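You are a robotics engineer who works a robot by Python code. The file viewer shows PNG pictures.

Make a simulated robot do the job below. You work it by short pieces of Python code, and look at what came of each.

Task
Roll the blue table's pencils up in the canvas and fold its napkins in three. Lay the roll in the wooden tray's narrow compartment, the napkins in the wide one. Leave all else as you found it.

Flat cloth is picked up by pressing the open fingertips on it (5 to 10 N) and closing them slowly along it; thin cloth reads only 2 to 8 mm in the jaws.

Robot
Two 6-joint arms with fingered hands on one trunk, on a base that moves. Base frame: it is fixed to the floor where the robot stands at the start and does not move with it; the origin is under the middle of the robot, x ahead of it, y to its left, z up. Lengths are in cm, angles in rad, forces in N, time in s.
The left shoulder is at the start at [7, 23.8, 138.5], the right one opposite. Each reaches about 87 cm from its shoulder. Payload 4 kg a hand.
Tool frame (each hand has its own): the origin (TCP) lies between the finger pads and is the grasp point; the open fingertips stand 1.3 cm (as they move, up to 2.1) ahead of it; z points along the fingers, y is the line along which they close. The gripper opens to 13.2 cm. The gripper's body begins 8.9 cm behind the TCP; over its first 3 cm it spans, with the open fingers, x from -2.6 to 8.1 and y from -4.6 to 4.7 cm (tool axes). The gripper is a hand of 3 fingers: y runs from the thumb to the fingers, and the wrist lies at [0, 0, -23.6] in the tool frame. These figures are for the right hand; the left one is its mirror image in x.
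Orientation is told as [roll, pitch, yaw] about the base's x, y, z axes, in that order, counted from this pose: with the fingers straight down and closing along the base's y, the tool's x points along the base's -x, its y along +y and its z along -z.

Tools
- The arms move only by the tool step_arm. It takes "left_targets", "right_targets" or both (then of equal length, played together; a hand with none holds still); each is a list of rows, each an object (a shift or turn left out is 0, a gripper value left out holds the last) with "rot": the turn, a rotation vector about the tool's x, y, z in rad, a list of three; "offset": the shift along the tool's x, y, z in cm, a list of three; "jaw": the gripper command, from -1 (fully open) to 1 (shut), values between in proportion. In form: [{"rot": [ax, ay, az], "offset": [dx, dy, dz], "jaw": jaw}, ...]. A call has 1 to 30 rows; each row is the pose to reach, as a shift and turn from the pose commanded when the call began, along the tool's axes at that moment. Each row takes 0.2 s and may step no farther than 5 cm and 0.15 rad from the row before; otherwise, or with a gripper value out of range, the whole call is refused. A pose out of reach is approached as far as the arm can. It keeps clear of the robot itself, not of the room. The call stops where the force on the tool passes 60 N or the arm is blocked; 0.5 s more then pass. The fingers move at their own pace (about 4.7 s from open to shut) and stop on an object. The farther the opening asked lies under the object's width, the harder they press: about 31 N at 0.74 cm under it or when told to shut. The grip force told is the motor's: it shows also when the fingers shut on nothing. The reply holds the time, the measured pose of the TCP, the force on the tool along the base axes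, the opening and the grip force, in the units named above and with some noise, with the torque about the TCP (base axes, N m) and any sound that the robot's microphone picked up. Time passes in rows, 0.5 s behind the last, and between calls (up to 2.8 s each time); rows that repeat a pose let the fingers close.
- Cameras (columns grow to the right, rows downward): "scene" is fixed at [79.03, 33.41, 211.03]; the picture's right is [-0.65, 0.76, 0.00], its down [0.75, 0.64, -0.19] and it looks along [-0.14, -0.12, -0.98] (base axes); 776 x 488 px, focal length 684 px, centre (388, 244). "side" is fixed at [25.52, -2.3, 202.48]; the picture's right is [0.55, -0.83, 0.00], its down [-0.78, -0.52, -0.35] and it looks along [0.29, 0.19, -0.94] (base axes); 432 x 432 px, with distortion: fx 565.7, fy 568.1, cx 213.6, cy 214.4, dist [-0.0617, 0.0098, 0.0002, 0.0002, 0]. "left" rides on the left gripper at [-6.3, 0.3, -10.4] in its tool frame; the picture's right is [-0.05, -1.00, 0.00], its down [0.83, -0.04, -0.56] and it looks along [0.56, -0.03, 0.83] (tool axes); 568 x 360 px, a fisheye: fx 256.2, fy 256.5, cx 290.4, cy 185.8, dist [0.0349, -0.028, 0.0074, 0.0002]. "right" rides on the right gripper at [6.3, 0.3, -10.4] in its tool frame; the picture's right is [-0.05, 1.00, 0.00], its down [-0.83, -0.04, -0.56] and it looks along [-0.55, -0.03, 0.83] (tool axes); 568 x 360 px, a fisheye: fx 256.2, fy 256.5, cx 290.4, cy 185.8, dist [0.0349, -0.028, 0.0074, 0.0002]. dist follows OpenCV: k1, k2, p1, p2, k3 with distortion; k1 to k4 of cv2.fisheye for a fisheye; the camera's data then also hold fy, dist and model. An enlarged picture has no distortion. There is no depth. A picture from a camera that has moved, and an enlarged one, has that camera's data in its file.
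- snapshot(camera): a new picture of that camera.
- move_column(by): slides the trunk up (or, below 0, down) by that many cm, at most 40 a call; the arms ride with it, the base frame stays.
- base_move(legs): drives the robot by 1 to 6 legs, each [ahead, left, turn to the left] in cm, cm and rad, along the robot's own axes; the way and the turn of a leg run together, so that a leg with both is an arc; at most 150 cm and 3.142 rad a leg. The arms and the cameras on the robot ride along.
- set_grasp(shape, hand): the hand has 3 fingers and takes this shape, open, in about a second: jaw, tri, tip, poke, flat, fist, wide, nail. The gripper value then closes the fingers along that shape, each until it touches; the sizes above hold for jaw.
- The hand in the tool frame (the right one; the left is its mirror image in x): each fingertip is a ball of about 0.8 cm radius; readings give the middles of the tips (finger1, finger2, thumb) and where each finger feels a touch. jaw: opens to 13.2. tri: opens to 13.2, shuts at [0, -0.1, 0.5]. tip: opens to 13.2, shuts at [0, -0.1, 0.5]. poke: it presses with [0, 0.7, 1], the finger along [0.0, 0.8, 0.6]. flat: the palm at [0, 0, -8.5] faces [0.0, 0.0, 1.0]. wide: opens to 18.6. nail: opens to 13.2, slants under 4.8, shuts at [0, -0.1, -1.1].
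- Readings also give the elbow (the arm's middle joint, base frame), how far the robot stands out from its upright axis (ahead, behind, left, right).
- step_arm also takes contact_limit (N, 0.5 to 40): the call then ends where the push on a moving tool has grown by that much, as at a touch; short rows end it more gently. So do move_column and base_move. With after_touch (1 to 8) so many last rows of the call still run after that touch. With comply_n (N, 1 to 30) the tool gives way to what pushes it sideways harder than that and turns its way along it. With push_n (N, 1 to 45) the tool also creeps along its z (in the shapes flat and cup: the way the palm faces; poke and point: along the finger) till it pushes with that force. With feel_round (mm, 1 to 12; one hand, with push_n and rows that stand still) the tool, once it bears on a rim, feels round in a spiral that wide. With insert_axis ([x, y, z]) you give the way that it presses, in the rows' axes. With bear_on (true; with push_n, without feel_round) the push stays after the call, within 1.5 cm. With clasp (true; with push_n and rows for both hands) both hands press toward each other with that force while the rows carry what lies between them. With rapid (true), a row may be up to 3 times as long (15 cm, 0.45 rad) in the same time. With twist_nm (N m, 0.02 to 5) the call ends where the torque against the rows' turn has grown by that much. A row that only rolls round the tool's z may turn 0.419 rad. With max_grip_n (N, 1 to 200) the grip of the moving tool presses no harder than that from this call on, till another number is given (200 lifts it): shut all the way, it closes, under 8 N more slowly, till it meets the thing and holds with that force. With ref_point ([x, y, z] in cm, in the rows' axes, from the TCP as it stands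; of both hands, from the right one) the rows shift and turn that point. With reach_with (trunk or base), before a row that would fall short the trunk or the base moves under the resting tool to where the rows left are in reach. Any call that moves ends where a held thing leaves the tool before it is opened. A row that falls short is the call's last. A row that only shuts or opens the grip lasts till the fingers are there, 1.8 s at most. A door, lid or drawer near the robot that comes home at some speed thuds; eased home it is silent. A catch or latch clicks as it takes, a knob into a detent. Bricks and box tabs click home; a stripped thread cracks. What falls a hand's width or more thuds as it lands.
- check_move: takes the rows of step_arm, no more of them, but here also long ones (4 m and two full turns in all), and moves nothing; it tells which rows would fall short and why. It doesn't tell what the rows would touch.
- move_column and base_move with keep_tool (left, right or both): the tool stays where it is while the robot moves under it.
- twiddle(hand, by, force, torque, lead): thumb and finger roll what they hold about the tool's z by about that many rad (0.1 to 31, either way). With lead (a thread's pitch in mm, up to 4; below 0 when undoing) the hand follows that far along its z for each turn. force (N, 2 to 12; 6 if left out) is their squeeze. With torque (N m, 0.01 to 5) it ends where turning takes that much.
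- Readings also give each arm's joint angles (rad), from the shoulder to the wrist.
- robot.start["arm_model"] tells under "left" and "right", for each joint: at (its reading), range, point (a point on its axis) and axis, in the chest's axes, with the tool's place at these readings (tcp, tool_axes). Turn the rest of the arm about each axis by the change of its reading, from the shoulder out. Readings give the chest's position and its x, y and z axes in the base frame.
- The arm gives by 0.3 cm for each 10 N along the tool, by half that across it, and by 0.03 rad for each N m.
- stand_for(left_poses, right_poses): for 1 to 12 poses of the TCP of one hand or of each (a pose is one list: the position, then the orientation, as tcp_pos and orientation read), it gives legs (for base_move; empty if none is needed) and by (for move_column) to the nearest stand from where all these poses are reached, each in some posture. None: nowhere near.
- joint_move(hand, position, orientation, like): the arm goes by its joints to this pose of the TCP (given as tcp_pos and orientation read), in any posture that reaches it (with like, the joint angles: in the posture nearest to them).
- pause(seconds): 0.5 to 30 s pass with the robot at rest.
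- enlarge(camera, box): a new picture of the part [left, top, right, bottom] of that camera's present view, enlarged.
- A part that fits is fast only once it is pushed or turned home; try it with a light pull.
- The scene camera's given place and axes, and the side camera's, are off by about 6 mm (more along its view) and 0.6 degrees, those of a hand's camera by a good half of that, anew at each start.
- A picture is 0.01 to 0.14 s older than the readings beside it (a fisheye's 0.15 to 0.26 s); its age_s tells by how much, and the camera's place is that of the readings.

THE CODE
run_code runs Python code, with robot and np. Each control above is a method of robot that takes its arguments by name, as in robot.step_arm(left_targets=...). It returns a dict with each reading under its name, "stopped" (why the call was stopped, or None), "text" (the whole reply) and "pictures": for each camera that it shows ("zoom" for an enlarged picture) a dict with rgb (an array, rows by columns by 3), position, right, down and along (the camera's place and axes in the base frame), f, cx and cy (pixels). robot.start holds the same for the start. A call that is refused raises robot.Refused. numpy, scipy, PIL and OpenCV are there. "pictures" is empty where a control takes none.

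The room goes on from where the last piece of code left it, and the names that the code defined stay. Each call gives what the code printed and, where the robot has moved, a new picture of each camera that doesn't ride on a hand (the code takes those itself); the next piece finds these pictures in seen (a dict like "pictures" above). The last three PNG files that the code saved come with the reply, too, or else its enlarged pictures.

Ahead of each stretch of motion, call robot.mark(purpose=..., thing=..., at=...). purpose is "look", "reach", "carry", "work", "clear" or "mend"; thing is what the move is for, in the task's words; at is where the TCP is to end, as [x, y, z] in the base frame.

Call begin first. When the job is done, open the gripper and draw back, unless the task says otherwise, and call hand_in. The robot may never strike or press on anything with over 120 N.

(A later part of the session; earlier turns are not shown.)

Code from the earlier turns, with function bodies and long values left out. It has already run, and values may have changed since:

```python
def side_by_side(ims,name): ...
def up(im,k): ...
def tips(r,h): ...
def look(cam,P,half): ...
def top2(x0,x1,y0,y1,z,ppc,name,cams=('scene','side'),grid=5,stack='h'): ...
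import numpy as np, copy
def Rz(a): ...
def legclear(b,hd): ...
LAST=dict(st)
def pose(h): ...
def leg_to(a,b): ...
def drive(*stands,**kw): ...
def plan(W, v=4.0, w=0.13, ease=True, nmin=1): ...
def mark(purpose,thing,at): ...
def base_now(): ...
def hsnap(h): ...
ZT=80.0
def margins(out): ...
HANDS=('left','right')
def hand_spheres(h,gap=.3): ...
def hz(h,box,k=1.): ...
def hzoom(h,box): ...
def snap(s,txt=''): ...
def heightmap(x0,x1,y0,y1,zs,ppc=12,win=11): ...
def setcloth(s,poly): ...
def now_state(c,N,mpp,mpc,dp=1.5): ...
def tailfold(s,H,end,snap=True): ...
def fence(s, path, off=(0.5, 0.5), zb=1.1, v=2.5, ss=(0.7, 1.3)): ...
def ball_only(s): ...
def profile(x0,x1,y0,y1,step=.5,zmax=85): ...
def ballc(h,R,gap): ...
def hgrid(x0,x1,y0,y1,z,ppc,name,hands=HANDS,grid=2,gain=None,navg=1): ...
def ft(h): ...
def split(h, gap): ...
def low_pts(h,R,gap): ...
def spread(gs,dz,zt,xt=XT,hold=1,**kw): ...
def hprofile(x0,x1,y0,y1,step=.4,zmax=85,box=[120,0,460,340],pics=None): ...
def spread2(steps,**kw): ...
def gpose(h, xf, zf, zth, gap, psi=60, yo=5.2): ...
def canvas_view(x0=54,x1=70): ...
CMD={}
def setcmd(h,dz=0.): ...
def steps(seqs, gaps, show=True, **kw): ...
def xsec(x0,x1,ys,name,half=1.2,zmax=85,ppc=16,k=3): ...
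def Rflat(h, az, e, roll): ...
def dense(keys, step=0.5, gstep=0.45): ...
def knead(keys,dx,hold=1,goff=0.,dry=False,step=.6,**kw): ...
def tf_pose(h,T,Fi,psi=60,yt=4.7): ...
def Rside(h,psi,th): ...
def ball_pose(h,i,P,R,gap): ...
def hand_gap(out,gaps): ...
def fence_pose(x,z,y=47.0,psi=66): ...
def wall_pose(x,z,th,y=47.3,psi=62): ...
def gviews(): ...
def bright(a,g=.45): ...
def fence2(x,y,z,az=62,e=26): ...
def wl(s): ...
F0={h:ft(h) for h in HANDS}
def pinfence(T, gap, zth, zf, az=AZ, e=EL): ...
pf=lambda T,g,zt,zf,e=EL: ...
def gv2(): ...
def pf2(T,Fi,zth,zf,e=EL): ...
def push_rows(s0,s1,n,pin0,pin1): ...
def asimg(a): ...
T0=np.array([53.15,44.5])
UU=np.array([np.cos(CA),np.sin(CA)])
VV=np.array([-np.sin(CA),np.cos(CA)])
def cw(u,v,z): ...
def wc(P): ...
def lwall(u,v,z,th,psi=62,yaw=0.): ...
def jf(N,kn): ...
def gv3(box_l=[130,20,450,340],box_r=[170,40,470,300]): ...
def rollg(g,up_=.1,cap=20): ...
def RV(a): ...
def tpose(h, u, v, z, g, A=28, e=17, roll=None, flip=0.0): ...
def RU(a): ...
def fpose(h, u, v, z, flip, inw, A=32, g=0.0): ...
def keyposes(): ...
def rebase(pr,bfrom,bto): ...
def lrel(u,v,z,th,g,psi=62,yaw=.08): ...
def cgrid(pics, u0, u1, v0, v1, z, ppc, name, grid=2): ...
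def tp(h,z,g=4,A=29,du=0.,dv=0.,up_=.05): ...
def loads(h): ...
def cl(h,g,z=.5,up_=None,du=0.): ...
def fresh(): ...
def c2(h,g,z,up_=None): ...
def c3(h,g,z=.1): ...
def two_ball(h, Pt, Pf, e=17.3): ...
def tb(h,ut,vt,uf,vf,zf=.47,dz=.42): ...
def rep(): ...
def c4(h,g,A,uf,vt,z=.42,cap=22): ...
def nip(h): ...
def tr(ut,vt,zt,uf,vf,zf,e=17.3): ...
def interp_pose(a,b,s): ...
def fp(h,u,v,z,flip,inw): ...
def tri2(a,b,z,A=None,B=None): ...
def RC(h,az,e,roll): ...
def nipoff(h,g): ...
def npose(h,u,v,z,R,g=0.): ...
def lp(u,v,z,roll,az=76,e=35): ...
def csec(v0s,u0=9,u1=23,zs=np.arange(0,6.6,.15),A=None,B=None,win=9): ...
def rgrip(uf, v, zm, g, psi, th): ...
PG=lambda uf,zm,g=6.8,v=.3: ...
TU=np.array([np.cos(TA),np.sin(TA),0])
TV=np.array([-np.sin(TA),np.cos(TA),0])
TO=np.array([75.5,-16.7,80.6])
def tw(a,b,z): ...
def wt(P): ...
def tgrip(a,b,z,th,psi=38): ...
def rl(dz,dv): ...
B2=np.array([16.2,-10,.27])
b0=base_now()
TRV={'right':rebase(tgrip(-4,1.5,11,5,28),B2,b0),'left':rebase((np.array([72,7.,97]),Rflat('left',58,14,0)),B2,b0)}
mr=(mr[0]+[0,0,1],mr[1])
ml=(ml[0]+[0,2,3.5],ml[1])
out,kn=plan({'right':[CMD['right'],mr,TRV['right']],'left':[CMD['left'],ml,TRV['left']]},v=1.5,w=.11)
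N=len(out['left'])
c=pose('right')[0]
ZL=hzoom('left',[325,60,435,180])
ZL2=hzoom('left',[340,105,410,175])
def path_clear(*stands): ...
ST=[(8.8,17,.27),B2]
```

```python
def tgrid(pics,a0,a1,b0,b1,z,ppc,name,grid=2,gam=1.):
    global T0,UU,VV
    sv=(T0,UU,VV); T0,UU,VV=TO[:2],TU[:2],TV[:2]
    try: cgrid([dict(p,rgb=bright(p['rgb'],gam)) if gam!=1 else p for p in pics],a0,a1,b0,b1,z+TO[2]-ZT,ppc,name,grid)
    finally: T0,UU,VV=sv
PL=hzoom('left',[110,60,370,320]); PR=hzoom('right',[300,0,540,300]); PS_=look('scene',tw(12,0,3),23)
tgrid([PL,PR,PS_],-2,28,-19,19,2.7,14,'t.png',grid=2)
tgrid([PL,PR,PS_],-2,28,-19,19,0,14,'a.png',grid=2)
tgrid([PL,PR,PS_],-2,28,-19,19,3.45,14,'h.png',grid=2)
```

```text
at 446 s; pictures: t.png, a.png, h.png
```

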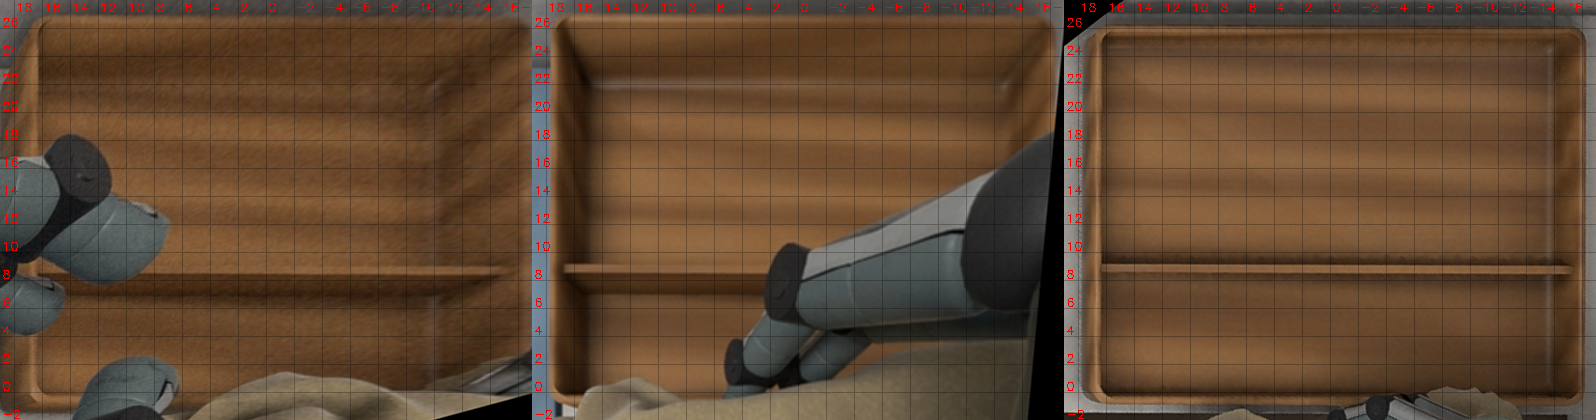

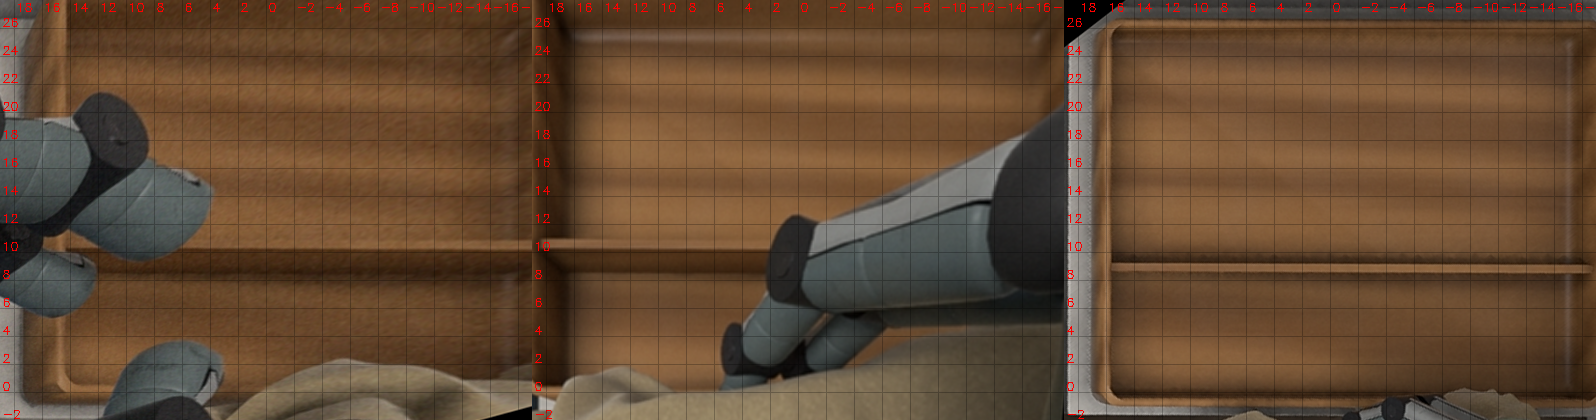

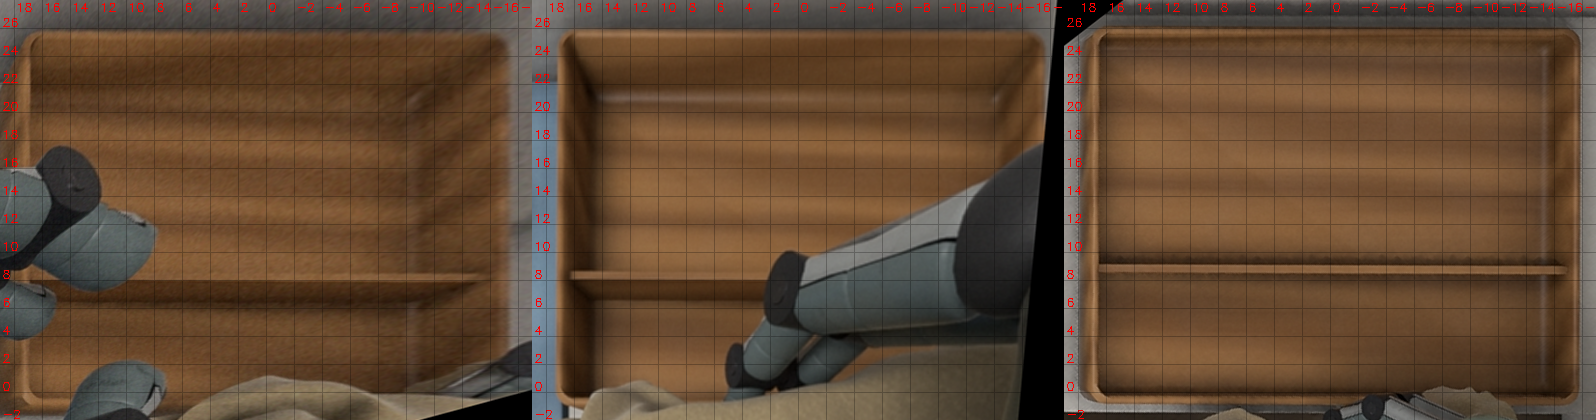

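```python
BOX={'near':([-.95,-17,-1],[-.2,17.3,3.45]),'div':([8.45,-17,-1],[9.1,17.3,2.7]),'far':([25.3,-17,-1],[26,17.3,3.45]),'lend':([-1,16.55,-1],[26,17.3,3.45]),'rend':([-1,-17,-1],[26,-16.3,3.45]),'floor':([-1,-17,-5],[26,17.3,0]),'wall':([27.3,-99,-99],[40,99,99])}
def dense_spheres(h,g):
    S=hand_spheres(h,g); ex=[]
    for k in(0,4,8):
        ex+=[(S[k]+S[k+2])/2,S[k+2]*.67+S[k+3]*.33,S[k+2]*.33+S[k+3]*.67]
    return np.vstack([S,ex])
def tray_clear(h,pr,g,skip=()):
    p,R=pr; S=dense_spheres(h,g); P=p+S[:,:3]@R.T-TO; P=np.c_[P@TU,P@TV,P[:,2]]; best=(99,)
    for n,(lo,hi) in BOX.items():
        if n in skip: continue
        d=np.linalg.norm(np.maximum(np.maximum(np.array(lo)-P,P-np.array(hi)),0),axis=1)-S[:,3]; i=int(d.argmin())
        if d[i]<best[0]: best=(round(float(d[i]),2),n,i)
    return best
for th in(4,-4,-10,-16):
    print(th,[(a,z,tray_clear('right',tgrip(a,.8,z,th,28),1.0)) for a in(3.2,3.8) for z in(2.4,3.0)])
    print('  open',[(g,z,tray_clear('right',tgrip(3.6+(g-1)/2,.8,z,th,28),g)) for g,z in((2,2.7),(3,2.9),(4,3.2),(5,3.6))])
# lowest parts of the hanging roll
ZD=look('side',tw(-4,1,9),14); ZS=look('scene',tw(-4,1,9),16)
tgrid([ZS,ZD],-11,4,-13,16,9,27,'t.png',grid=2,gam=.8)
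```

```text
4 [(3.2, 2.4, (-0.02, 'near', 10)), (3.2, 3.0, (0.25, 'near', 10)), (3.8, 2.4, (0.3, 'near', 35)), (3.8, 3.0, (0.75, 'near', 10))]
  open [(2, 2.7, (0.44, 'near', 10)), (3, 2.9, (0.25, 'div', 31)), (4, 3.2, (-0.29, 'div', 4)), (5, 3.6, (-0.37, 'div', 4))]
-4 [(3.2, 2.4, (0.27, 'near', 10)), (3.2, 3.0, (0.63, 'near', 10)), (3.8, 2.4, (0.71, 'floor', 5)), (3.8, 3.0, (1.09, 'near', 10))]
  open [(2, 2.7, (0.59, 'div', 6)), (3, 2.9, (-0.05, 'div', 6)), (4, 3.2, (-0.53, 'div', 31)), (5, 3.6, (-0.83, 'div', 4))]
-10 [(3.2, 2.4, (0.54, 'near', 10)), (3.2, 3.0, (0.89, 'near', 34)), (3.8, 2.4, (0.58, 'floor', 5)), (3.8, 3.0, (1.0, 'div', 32))]
  open [(2, 2.7, (0.28, 'div', 32)), (3, 2.9, (-0.38, 'div', 6)), (4, 3.2, (-0.84, 'div', 31)), (5, 3.6, (-0.85, 'div', 4))]
-16 [(3.2, 2.4, (0.45, 'floor', 5)), (3.2, 3.0, (1.0, 'div', 33)), (3.8, 2.4, (0.2, 'div', 33)), (3.8, 3.0, (0.69, 'div', 32))]
  open [(2, 2.7, (-0.1, 'div', 32)), (3, 2.9, (-0.59, 'div', 6)), (4, 3.2, (-0.77, 'div', 31)), (5, 3.6, (-0.85, 'div', 4))]
at 449 s; pictures: t.png
```

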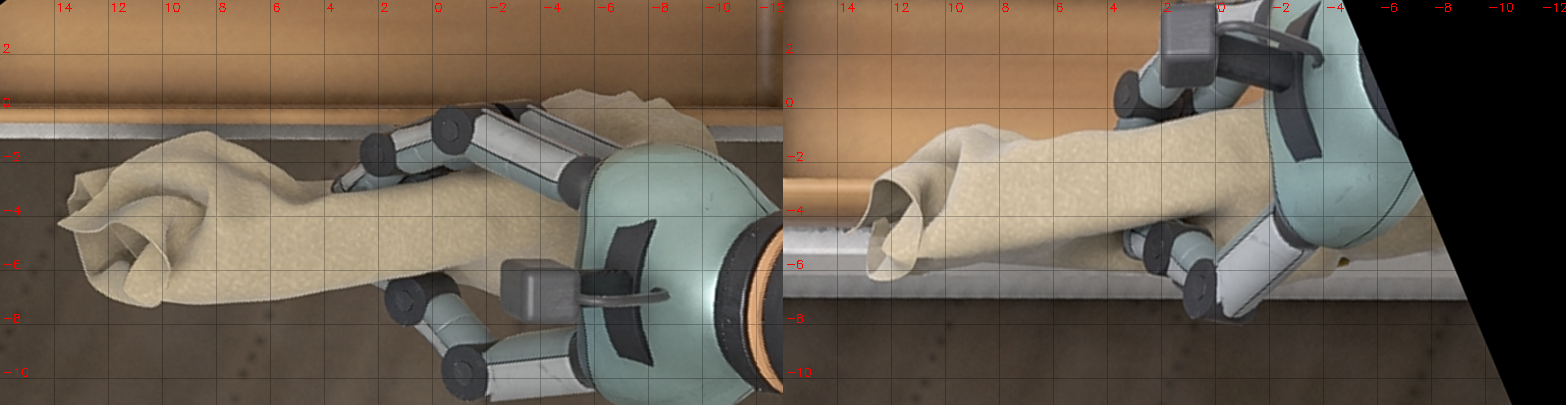

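```python
W={'right':[tgrip(-2.3,1.9,7.9,2,28),tgrip(1.2,1.1,6.9,-3,28),tgrip(3.1,.9,6.0,-6,28),tgrip(3.3,.8,4.4,-8,28),tgrip(3.6,.8,2.9,-8,28)]}
out,kn=plan({'right':[CMD['right']]+W['right']},v=[1.2,1.1,.8,.6,.45],w=.08); N=len(out['right']); print(N,margins(out),min(tray_clear('right',q,1.0) for q in out['right']))
assert margins(out)['right'][0]>0 and margins(out)['right'][2]<.1
mark('carry','roll',W['right'][-1][0]); F0['right']=ft('right')
r=steps(out,[None]*N,show=False,contact_limit=6)
def trep(hs=HANDS):
    for h in hs: print(h,LAST.get('stopped'),'gap',LAST[h+'_finger_gap'],'grip',LAST[h+'_gripper_force'],wt(tips(LAST,h)).tolist(),'F',LAST[h+'_ft_force'])
trep()
def tviews(z=3,bl=[200,60,440,300]):
    tgrid([look('scene',tw(4,0,3),19),look('side',tw(4,4,3),15)],-3,13,-17,17,z,23,'t.png',grid=2,gam=.85)
    side_by_side([up(bright(hz('left',bl),.8),1.4),up(bright(hsnap('right')['rgb'][:,110:470],.8),2.2)],'h1.png')
tviews()
```

```text
17 {'right': (0.24, 0, 0.02, [0.65, 0.2, 0.0, 0.87, 0.66, -1.62, 0.13])} (1.06, 'near', 10)
left None gap 1.79 grip 0.1 [[-0.68, 25.11, 17.44], [-0.82, 25.69, 15.1], [-3.85, 23.79, 16.31]] F [-1.3, -0.6, -0.3]
right None gap 0.97 grip 8.1 [[5.03, 1.9, 3.37], [4.83, -0.25, 2.22], [2.44, 0.73, 3.24]] F [-1.7, 0.5, 5.9]
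at 456 s; pictures: scene, side, t.png, h1.png
```

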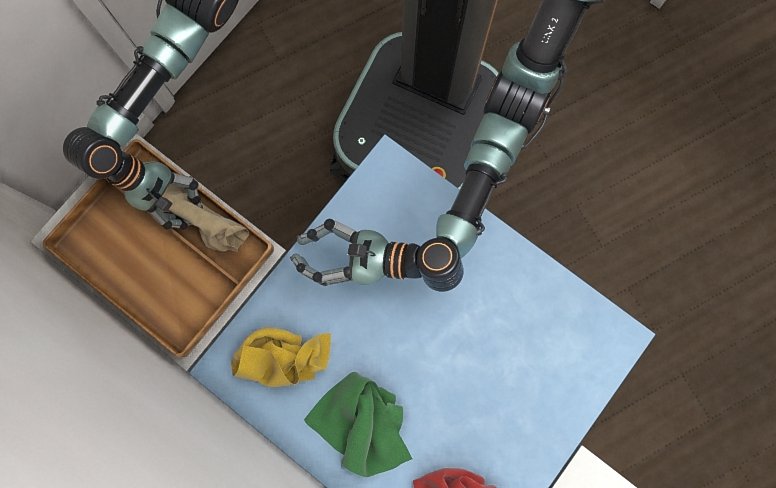

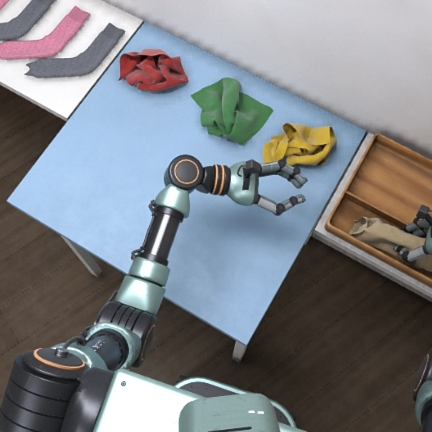

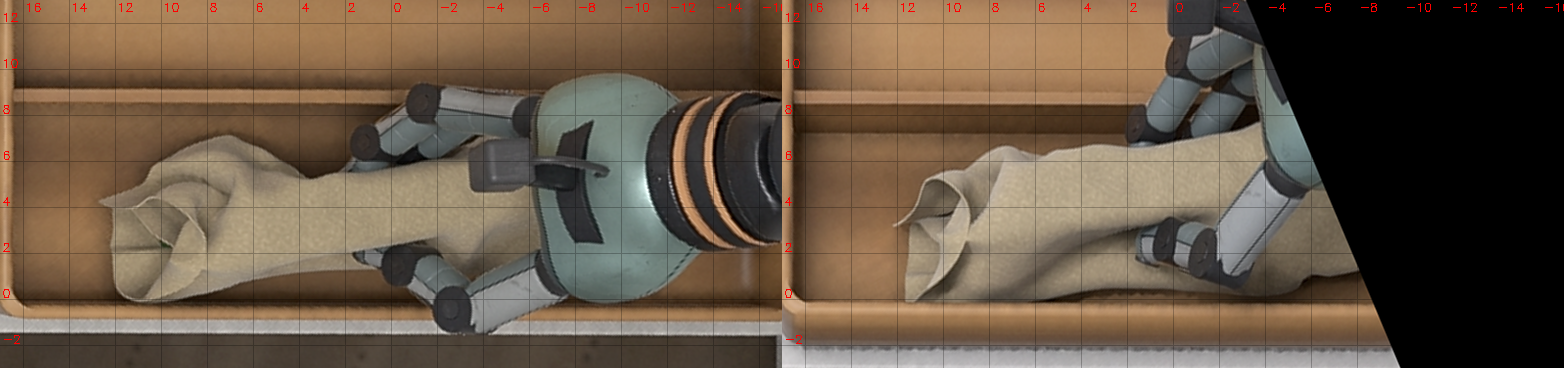

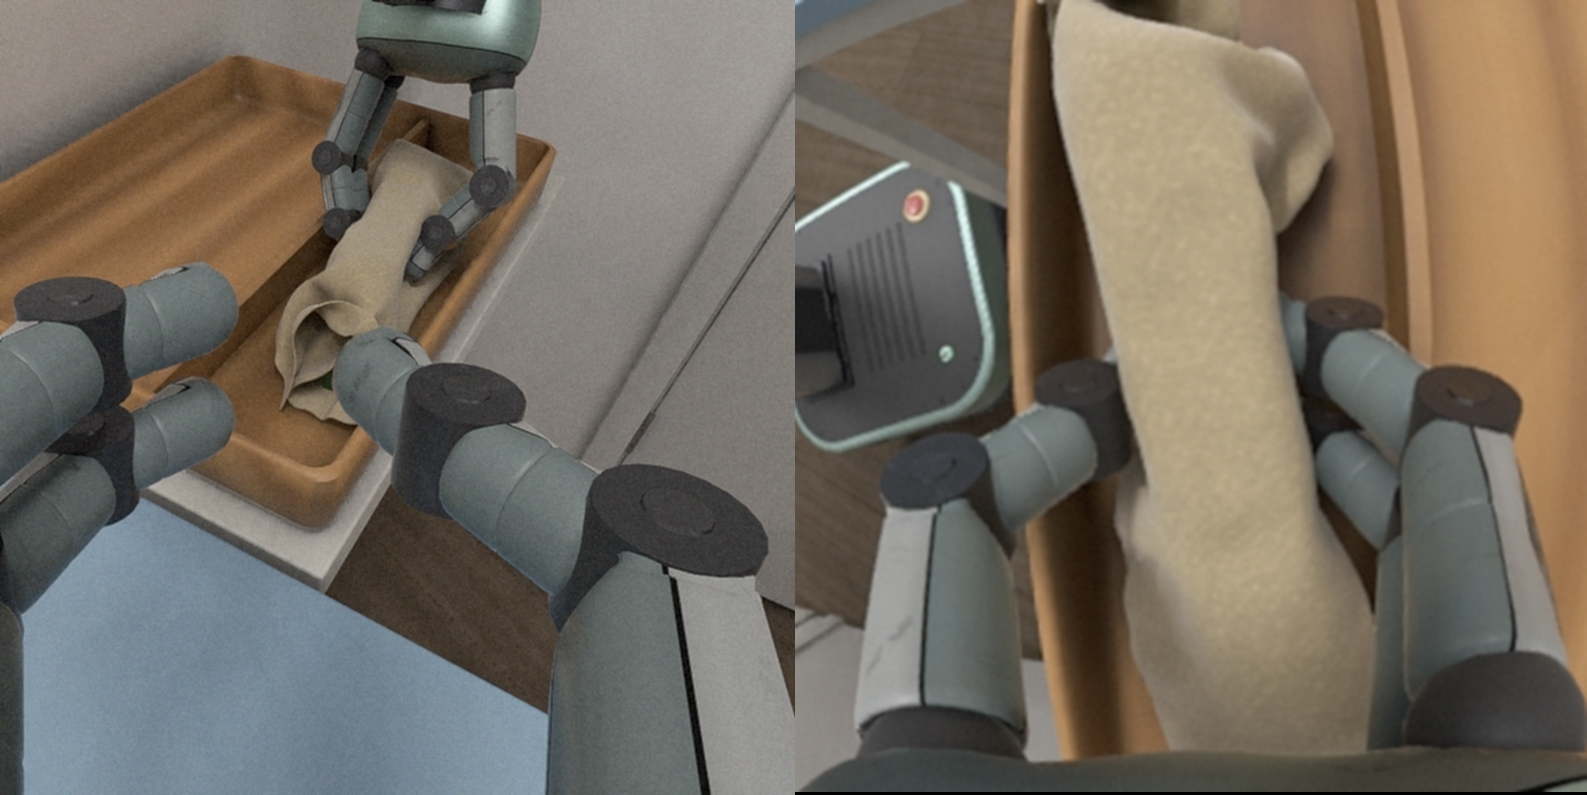

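```python
import inspect
tviews(); trep()
print(BOX)
print(CMD['right'][0], wt(CMD['right'][0]))
```

```text
left None gap 1.79 grip 0.1 [[-0.68, 25.11, 17.44], [-0.82, 25.69, 15.1], [-3.85, 23.79, 16.31]] F [-1.3, -0.6, -0.3]
right None gap 0.97 grip 8.1 [[5.03, 1.9, 3.37], [4.83, -0.25, 2.22], [2.44, 0.73, 3.24]] F [-1.7, 0.5, 5.9]
{'near': ([-0.95, -17, -1], [-0.2, 17.3, 3.45]), 'div': ([8.45, -17, -1], [9.1, 17.3, 2.7]), 'far': ([25.3, -17, -1], [26, 17.3, 3.45]), 'lend': ([-1, 16.55, -1], [26, 17.3, 3.45]), 'rend': ([-1, -17, -1], [26, -16.3, 3.45]), 'floor': ([-1, -17, -5], [26, 17.3, 0]), 'wall': ([27.3, -99, -99], [40, 99, 99])}
[ 79.115 -15.91   83.85 ] [[3.65 0.61 3.25]]
at 459 s; pictures: t.png, h1.png
```

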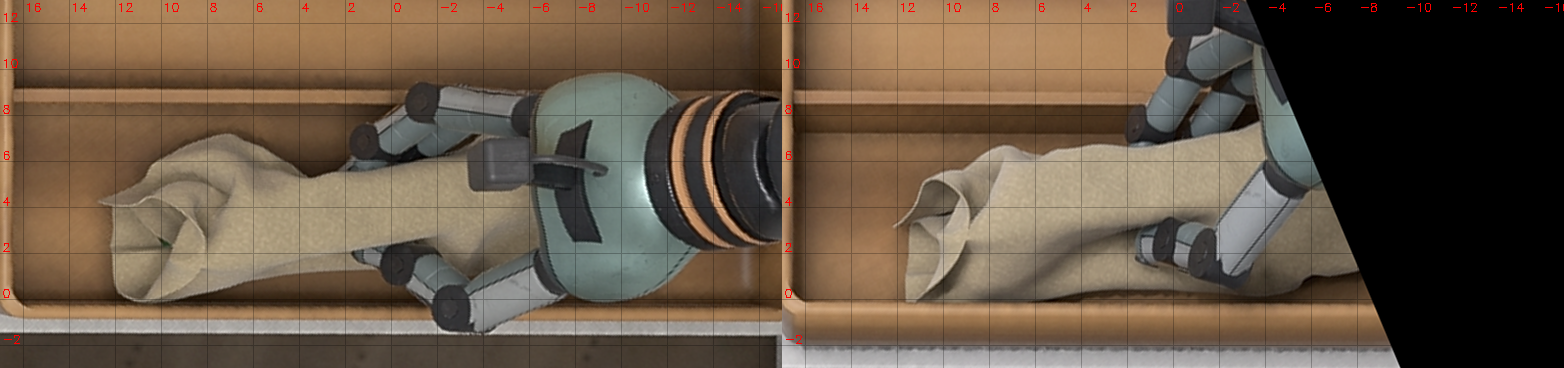

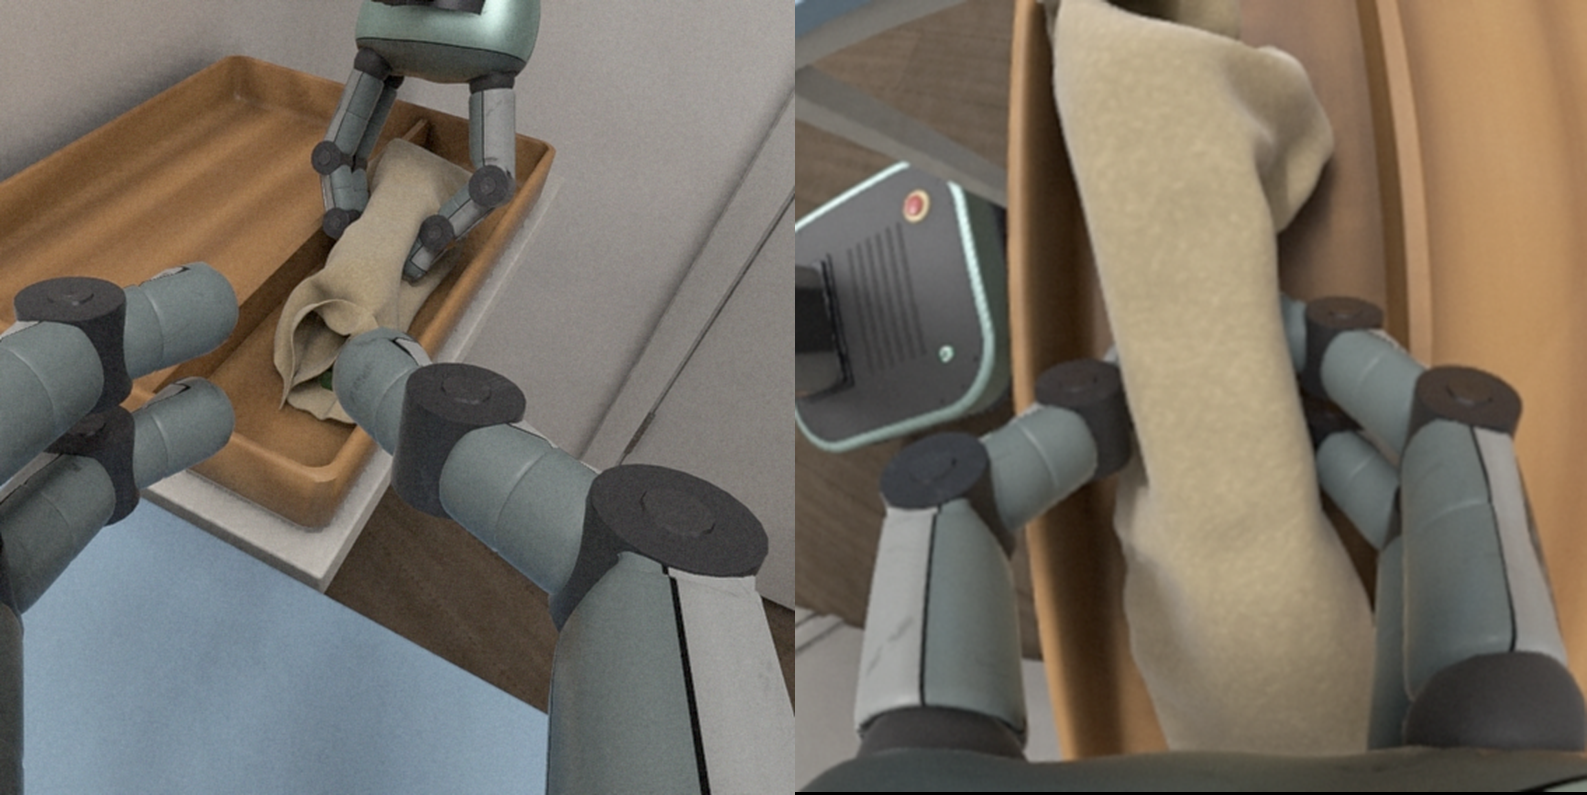

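```python
seq=[(3.6,2.9,-8,1.0),(3.75,3.0,-7,1.5),(4.0,3.05,-5,2.0),(4.25,3.1,-4,2.5),(4.5,3.3,-3,3.0),(4.7,3.6,-2,3.5),(4.85,4.0,-1,4.0),(5.0,4.5,0,4.5),(5.0,5.2,0,5.0),(5.0,6.2,0,5.5),(4.9,7.4,0,6.)]
for a,z,th,g in seq:
    pr=tgrip(a,.8,z,th,28)
    B=np.array([(0,-g/2-.85,.42),(1.2,g/2+.8,.5),(-1.2,g/2+.8,.5)])
    print(a,z,th,g,tray_clear('right',pr,g),wt(pr[0]+B@pr[1].T).tolist())
```

```text
3.6 2.9 -8 1.0 (1.06, 'near', 10) [[2.26, 0.81, 3.07], [4.95, 1.91, 3.19], [4.8, -0.21, 2.07]]
3.75 3.0 -7 1.5 (1.01, 'near', 10) [[2.16, 0.81, 3.18], [5.35, 1.91, 3.28], [5.21, -0.21, 2.16]]
4.0 3.05 -5 2.0 (0.81, 'div', 6) [[2.16, 0.81, 3.19], [5.83, 1.91, 3.37], [5.74, -0.21, 2.24]]
4.25 3.1 -4 2.5 (0.48, 'div', 6) [[2.15, 0.81, 3.23], [6.33, 1.91, 3.43], [6.25, -0.21, 2.31]]
4.5 3.3 -3 3.0 (0.35, 'div', 31) [[2.15, 0.81, 3.41], [6.82, 1.91, 3.65], [6.76, -0.21, 2.53]]
4.7 3.6 -2 3.5 (0.22, 'div', 31) [[2.1, 0.81, 3.67], [7.27, 1.91, 3.99], [7.23, -0.21, 2.86]]
4.85 4.0 -1 4.0 (0.2, 'div', 4) [[2.0, 0.81, 4.03], [7.66, 1.91, 4.43], [7.64, -0.21, 3.3]]
5.0 4.5 0 4.5 (0.26, 'div', 5) [[1.9, 0.81, 4.48], [8.05, 1.91, 4.98], [8.05, -0.21, 3.85]]
5.0 5.2 0 5.0 (0.92, 'div', 5) [[1.65, 0.81, 5.18], [8.3, 1.91, 5.68], [8.3, -0.21, 4.55]]
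5.0 6.2 0 5.5 (1.92, 'div', 5) [[1.4, 0.81, 6.18], [8.55, 1.91, 6.68], [8.55, -0.21, 5.55]]
4.9 7.4 0 6.0 (3.11, 'near', 9) [[1.05, 0.81, 7.38], [8.7, 1.91, 7.88], [8.7, -0.21, 6.75]]
at 459 s; pictures: none, as the robot has not moved
```

```python
sq=[(3.7,3.0,-7,1.4),(3.85,3.0,-6,1.7),(4.0,3.05,-5,2.0),(4.15,3.1,-4,2.3),(4.3,3.2,-4,2.6),(4.45,3.35,-3,3.0),(4.6,3.6,-2,3.4),(4.6,3.6,-2,3.4)]
P=[tgrip(a,.8,z,th,28) for a,z,th,g in sq]
mark('clear','canvas roll',P[-1][0])
r=steps({'right':P},[s[3] for s in sq],max_grip_n=200)
trep(); tviews()
```

```text
r [80.05, -15.84, 84.5] [-0.037, 0.483, -1.538] F [-0.1, 0.4, -0.2] gap 3.44 grip 0.1
   right joints allow a turn about the tool's z of: [2.793, -3.142]
  tips [[82.5, -14.42, 84.64], [82.58, -16.52, 83.4], [77.44, -15.83, 84.28]]
left None gap 1.79 grip 0.0 [[-0.64, 25.11, 17.43], [-0.78, 25.69, 15.09], [-3.81, 23.79, 16.31]] F [-1.4, -0.8, -0.5]
right None gap 3.44 grip 0.1 [[7.1, 1.94, 4.04], [7.08, -0.17, 2.8], [1.98, 0.77, 3.68]] F [-0.1, 0.4, -0.2]
at 461 s; pictures: scene, side, t.png, h1.png
```

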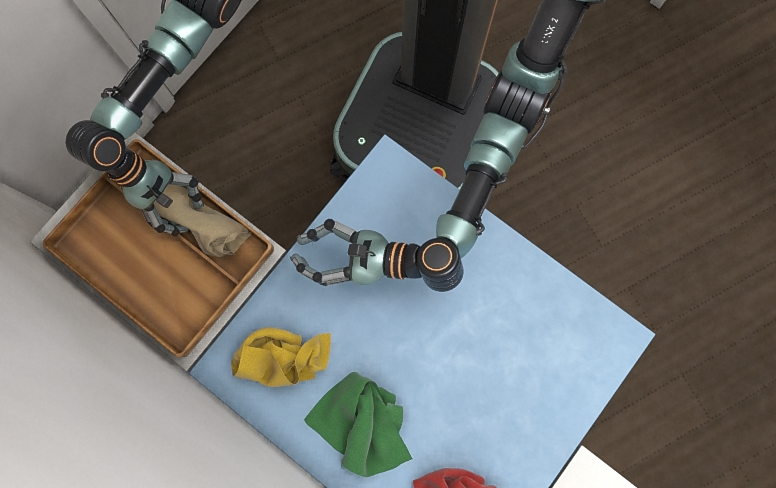

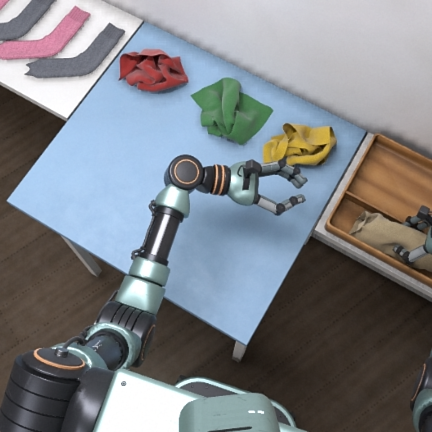

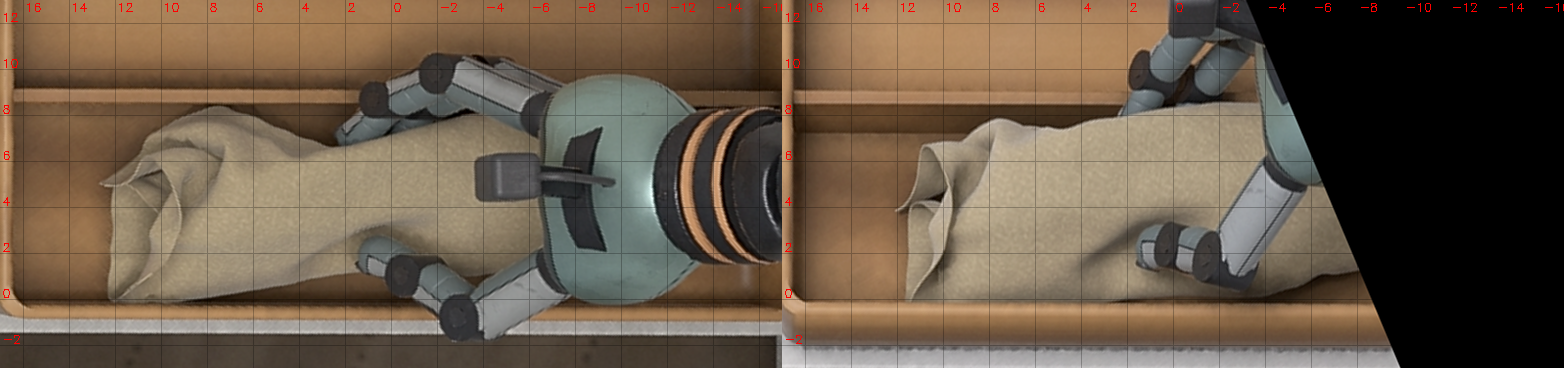

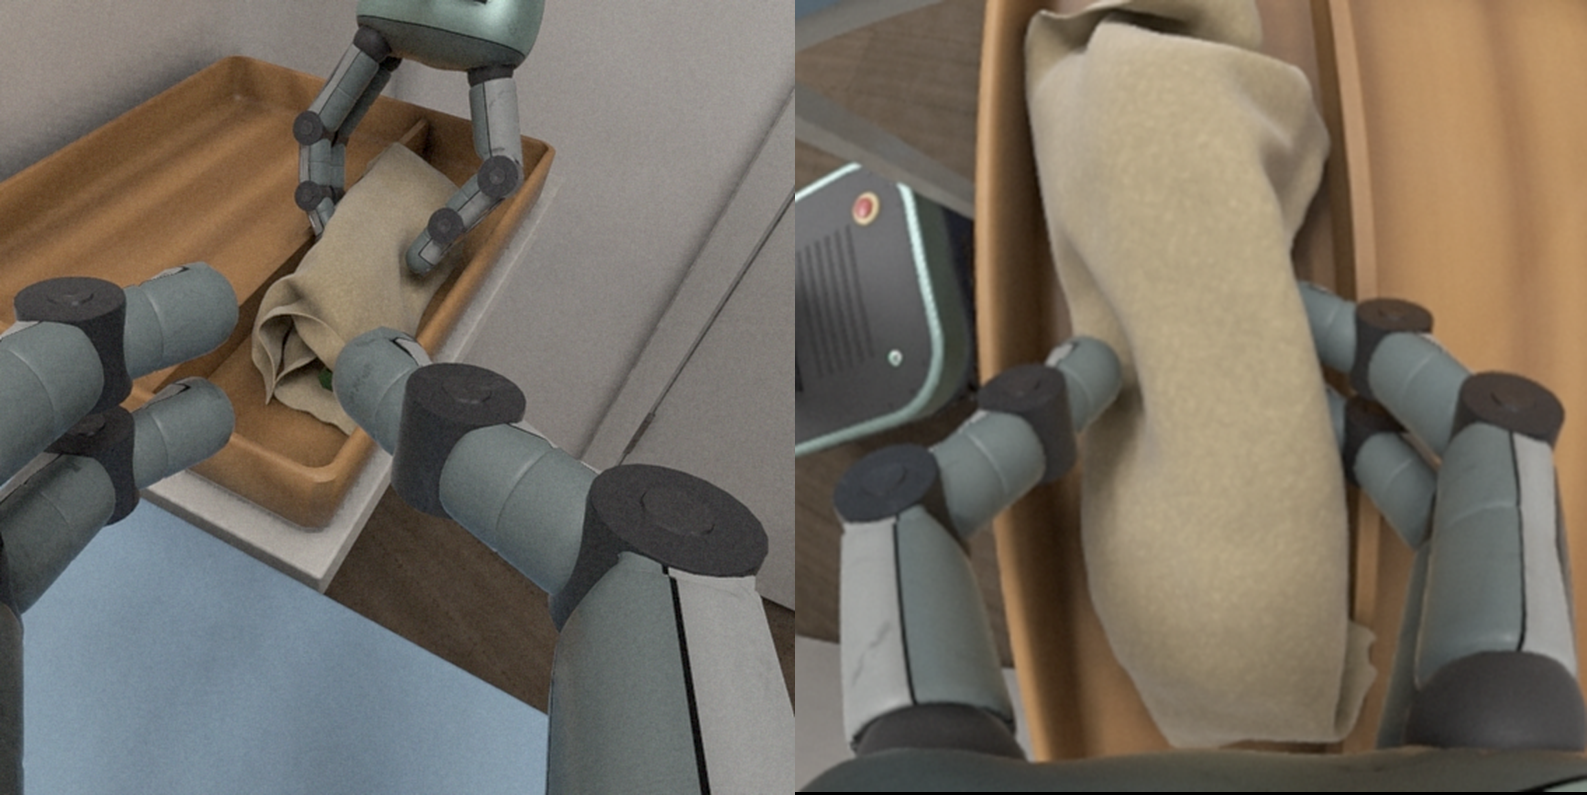

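```python
sq=[(4.8,.8,3.95,-1,3.9),(5.0,.8,4.45,0,4.4),(5.15,.8,5.0,0,4.9),(5.25,.8,5.7,0,5.4),(5.25,.6,6.6,0,5.9),(5.2,.3,7.8,0,6.),(5.0,-.2,9.3,0,6.),(4.8,-1,11,0,6.),(4.6,-1.5,12,0,6.)]
P=[tgrip(a,b,z,th,28) for a,b,z,th,g in sq]
print([tray_clear('right',p,s[4])[0] for p,s in zip(P,sq)], margins({'right':P}))
mark('clear','canvas roll',P[-1][0])
r=steps({'right':P},[s[4] for s in sq])
trep(); tviews()
```

```text
[0.26, 0.23, 0.72, 1.42, 2.32, 3.52, 4.97, 6.6, 7.57] {'right': (0.24, 8, 0.01, [0.58, 0.3, 0.0, 1.27, 0.75, -1.77, 0.25])}
r [80.2, -18.14, 92.91] [0.002, 0.485, -1.52] F [-0.3, 0.8, -0.3] gap 5.95 grip 0.1
   right joints allow a turn about the tool's z of: [2.618, -3.142]
  tips [[83.86, -16.61, 93.03], [84.05, -18.73, 91.94], [76.32, -18.16, 92.57]]
left None gap 1.79 grip 0.0 [[-0.63, 25.11, 17.42], [-0.77, 25.69, 15.08], [-3.8, 23.79, 16.3]] F [-1.3, -0.9, -0.5]
right None gap 5.95 grip 0.1 [[8.35, -0.32, 12.43], [8.44, -2.45, 11.34], [0.74, -1.49, 11.97]] F [-0.3, 0.8, -0.3]
at 463 s; pictures: scene, side, t.png, h1.png
```

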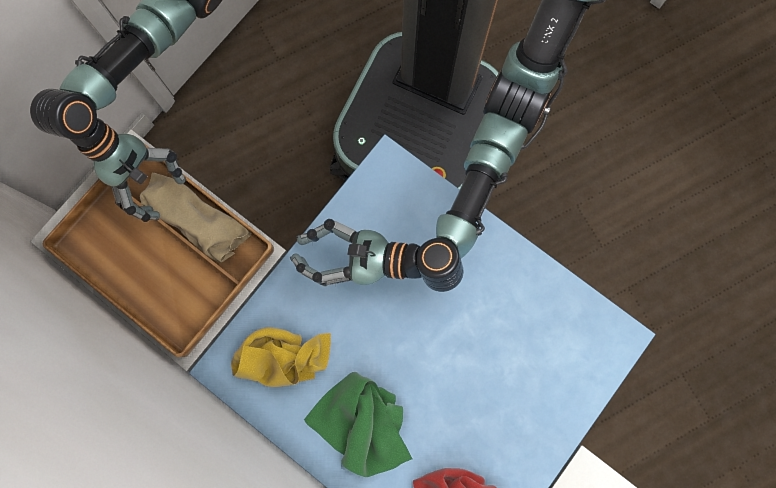

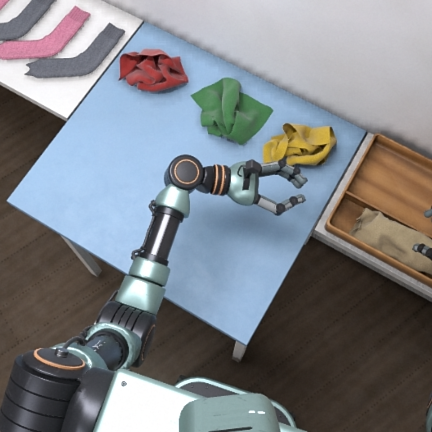

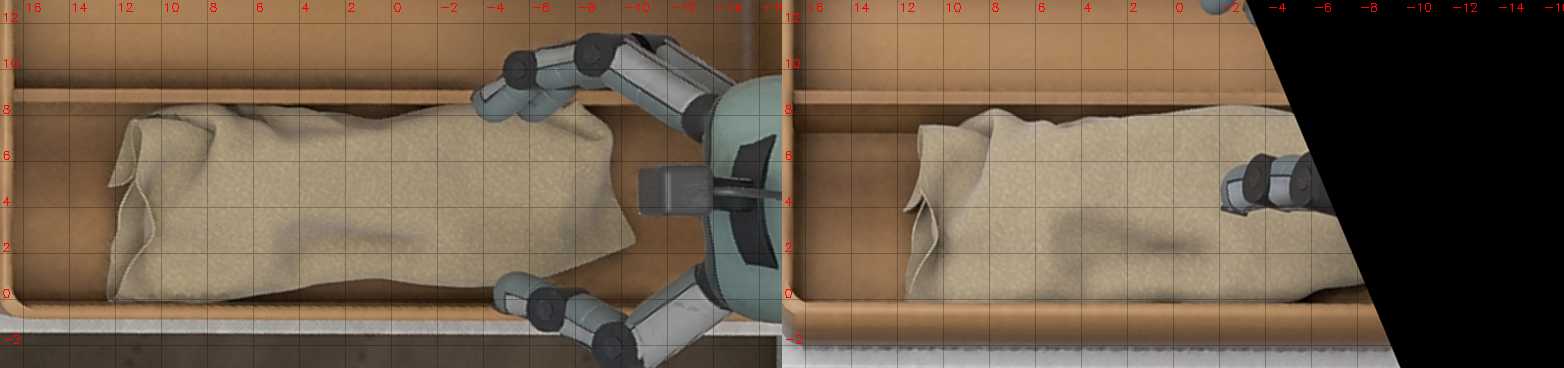

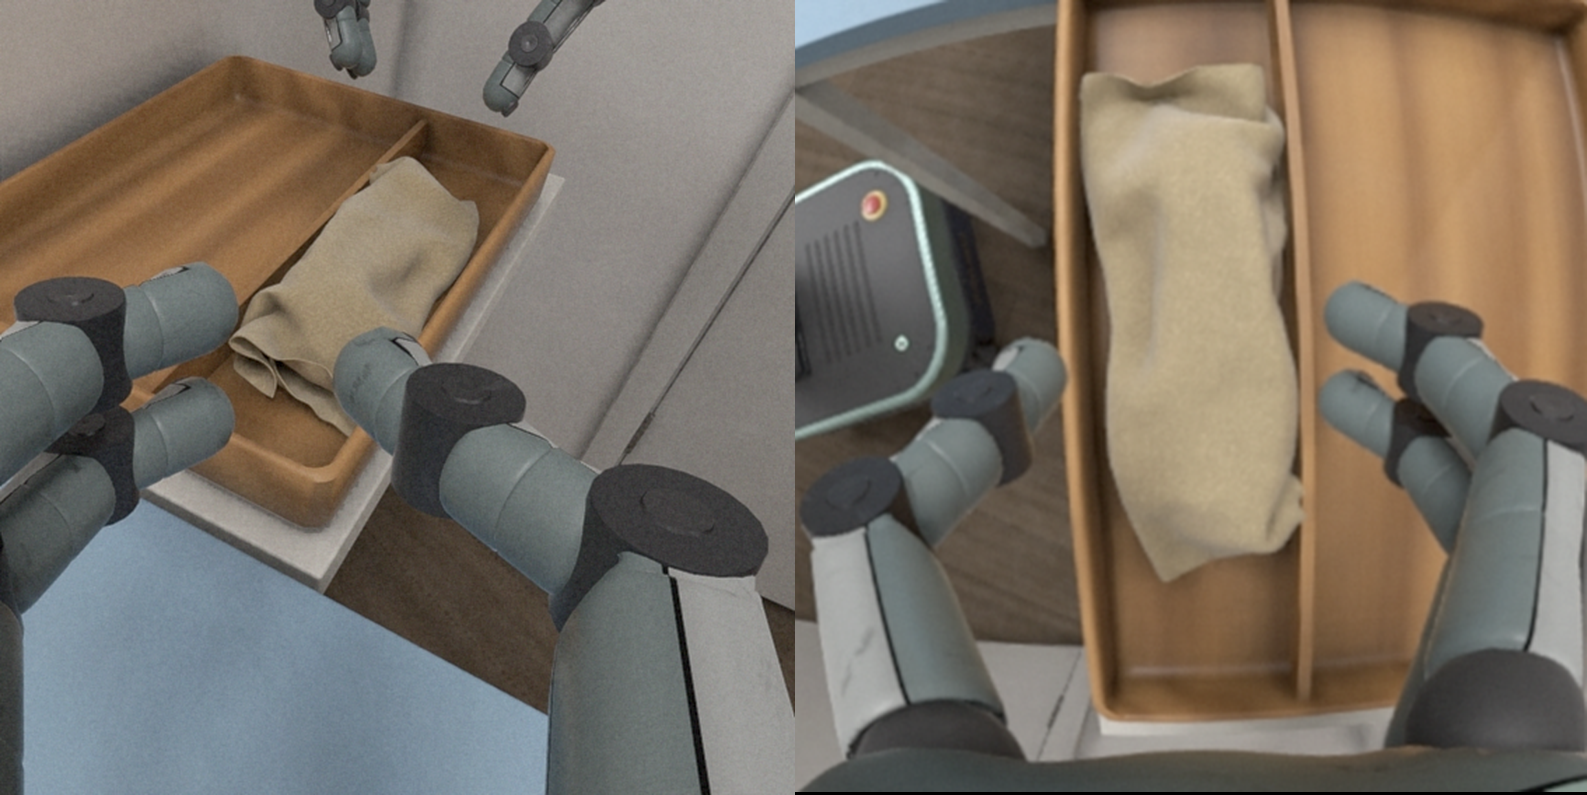

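```python
a=hz('right',[230,10,400,280]); b=hz('left',[270,100,400,230])
side_by_side([up(bright(a,.8),1.5),up(bright(b,.75),1.5)],'h1.png')
s1=look('scene',tw(4,0,2),15); s2=look('side',tw(4,4,2),11)
side_by_side([up(bright(s1['rgb'],.8),1.3),up(bright(s2['rgb'],.8),1.3)],'h2.png')
```

```text
at 463 s; pictures: h1.png, h2.png
```

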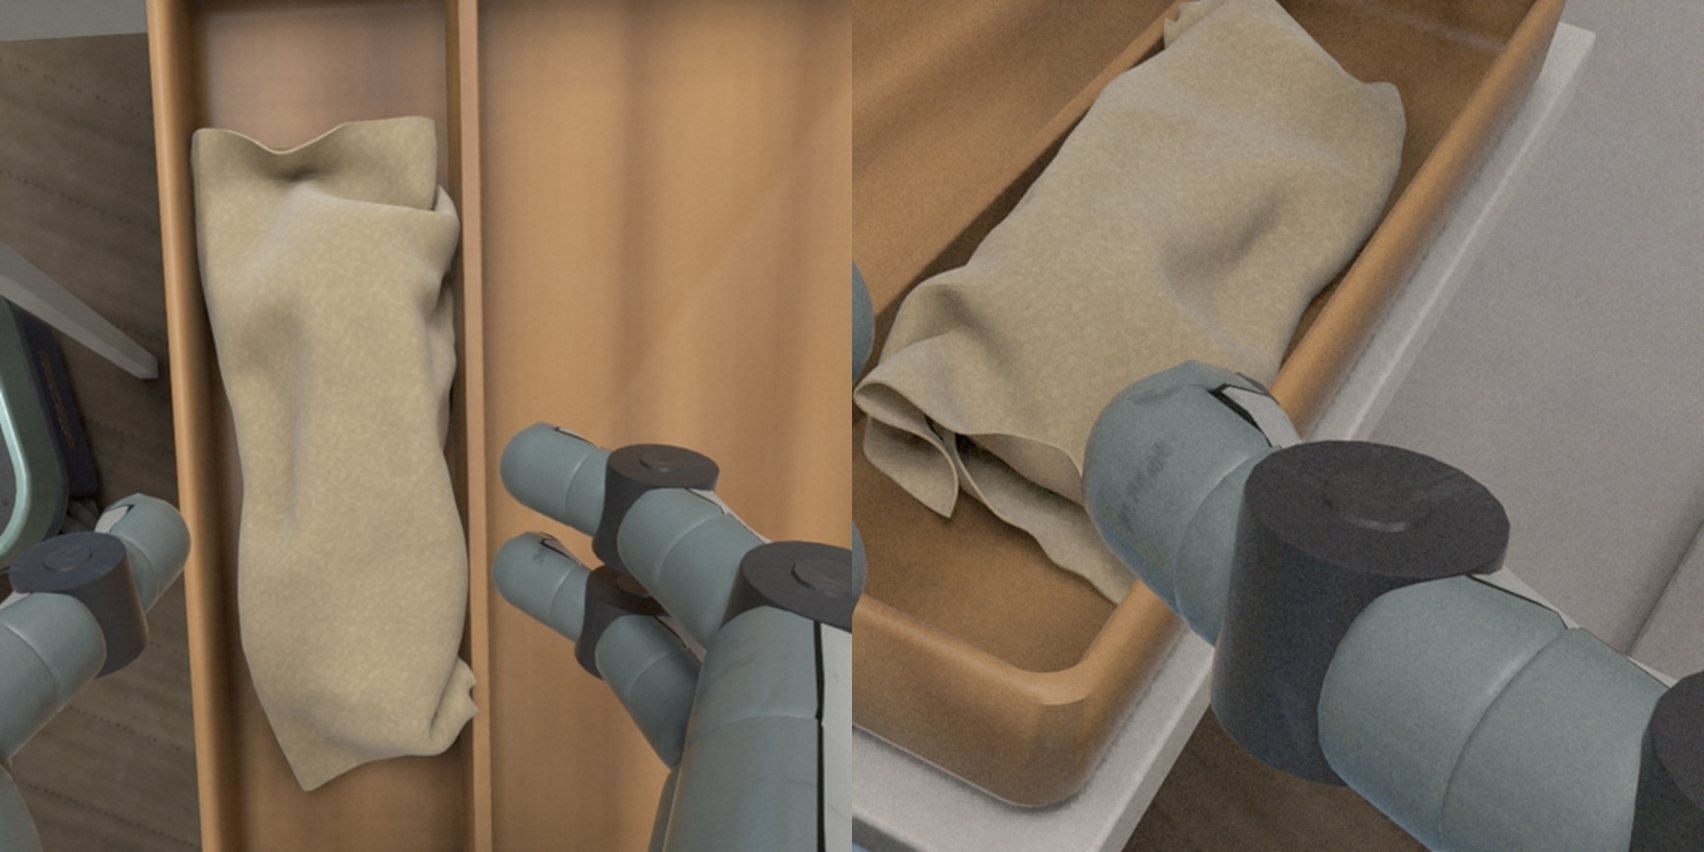

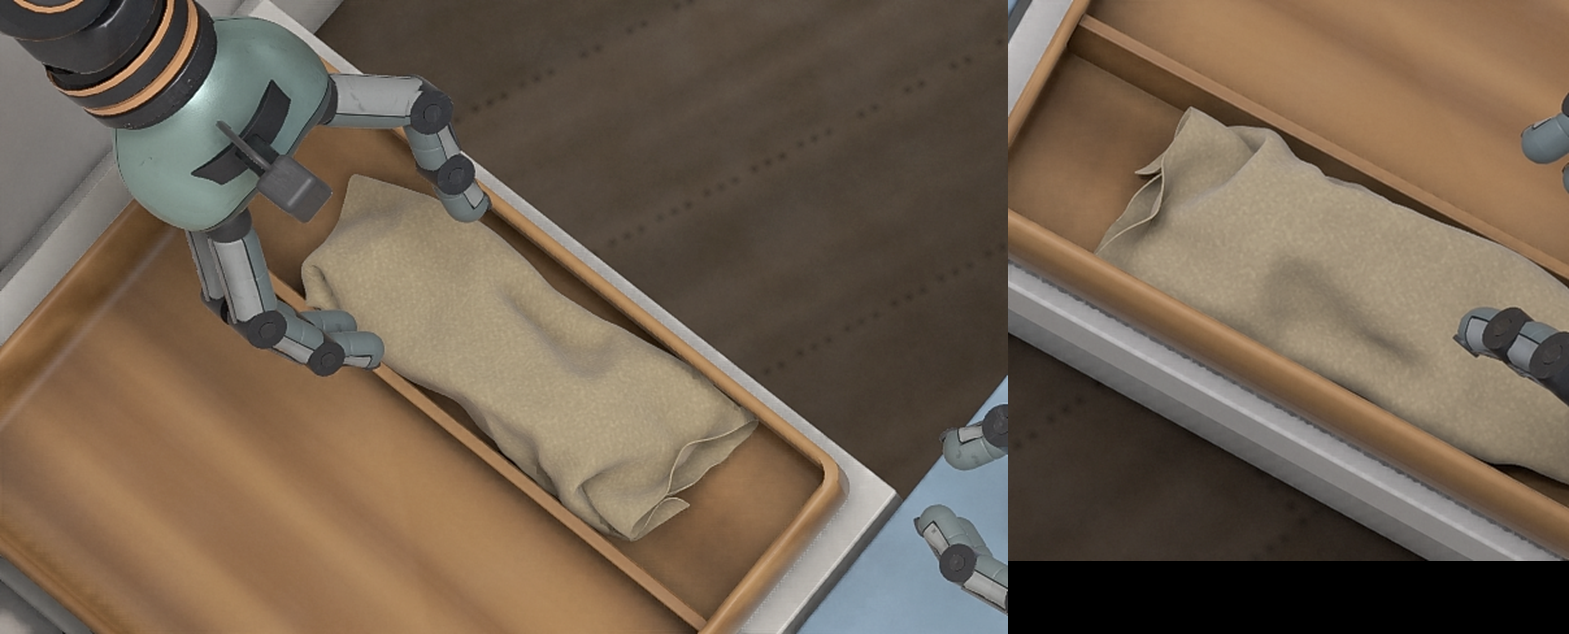

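```python
NP={'yellow':(89,16),'green':(89,36),'red':(88,58)}
for n,(x,y) in NP.items():
    s1=look('scene',np.array([x,y,82.]),13); s2=look('side',np.array([x,y,82.]),13)
    side_by_side([up(bright(s1['rgb'],.8),1.6),up(bright(s2['rgb'],.8),1.6*s1['rgb'].shape[0]/s2['rgb'].shape[0])],f'n_{n}.png')
```

```text
at 463 s; pictures: none, as the robot has not moved
```

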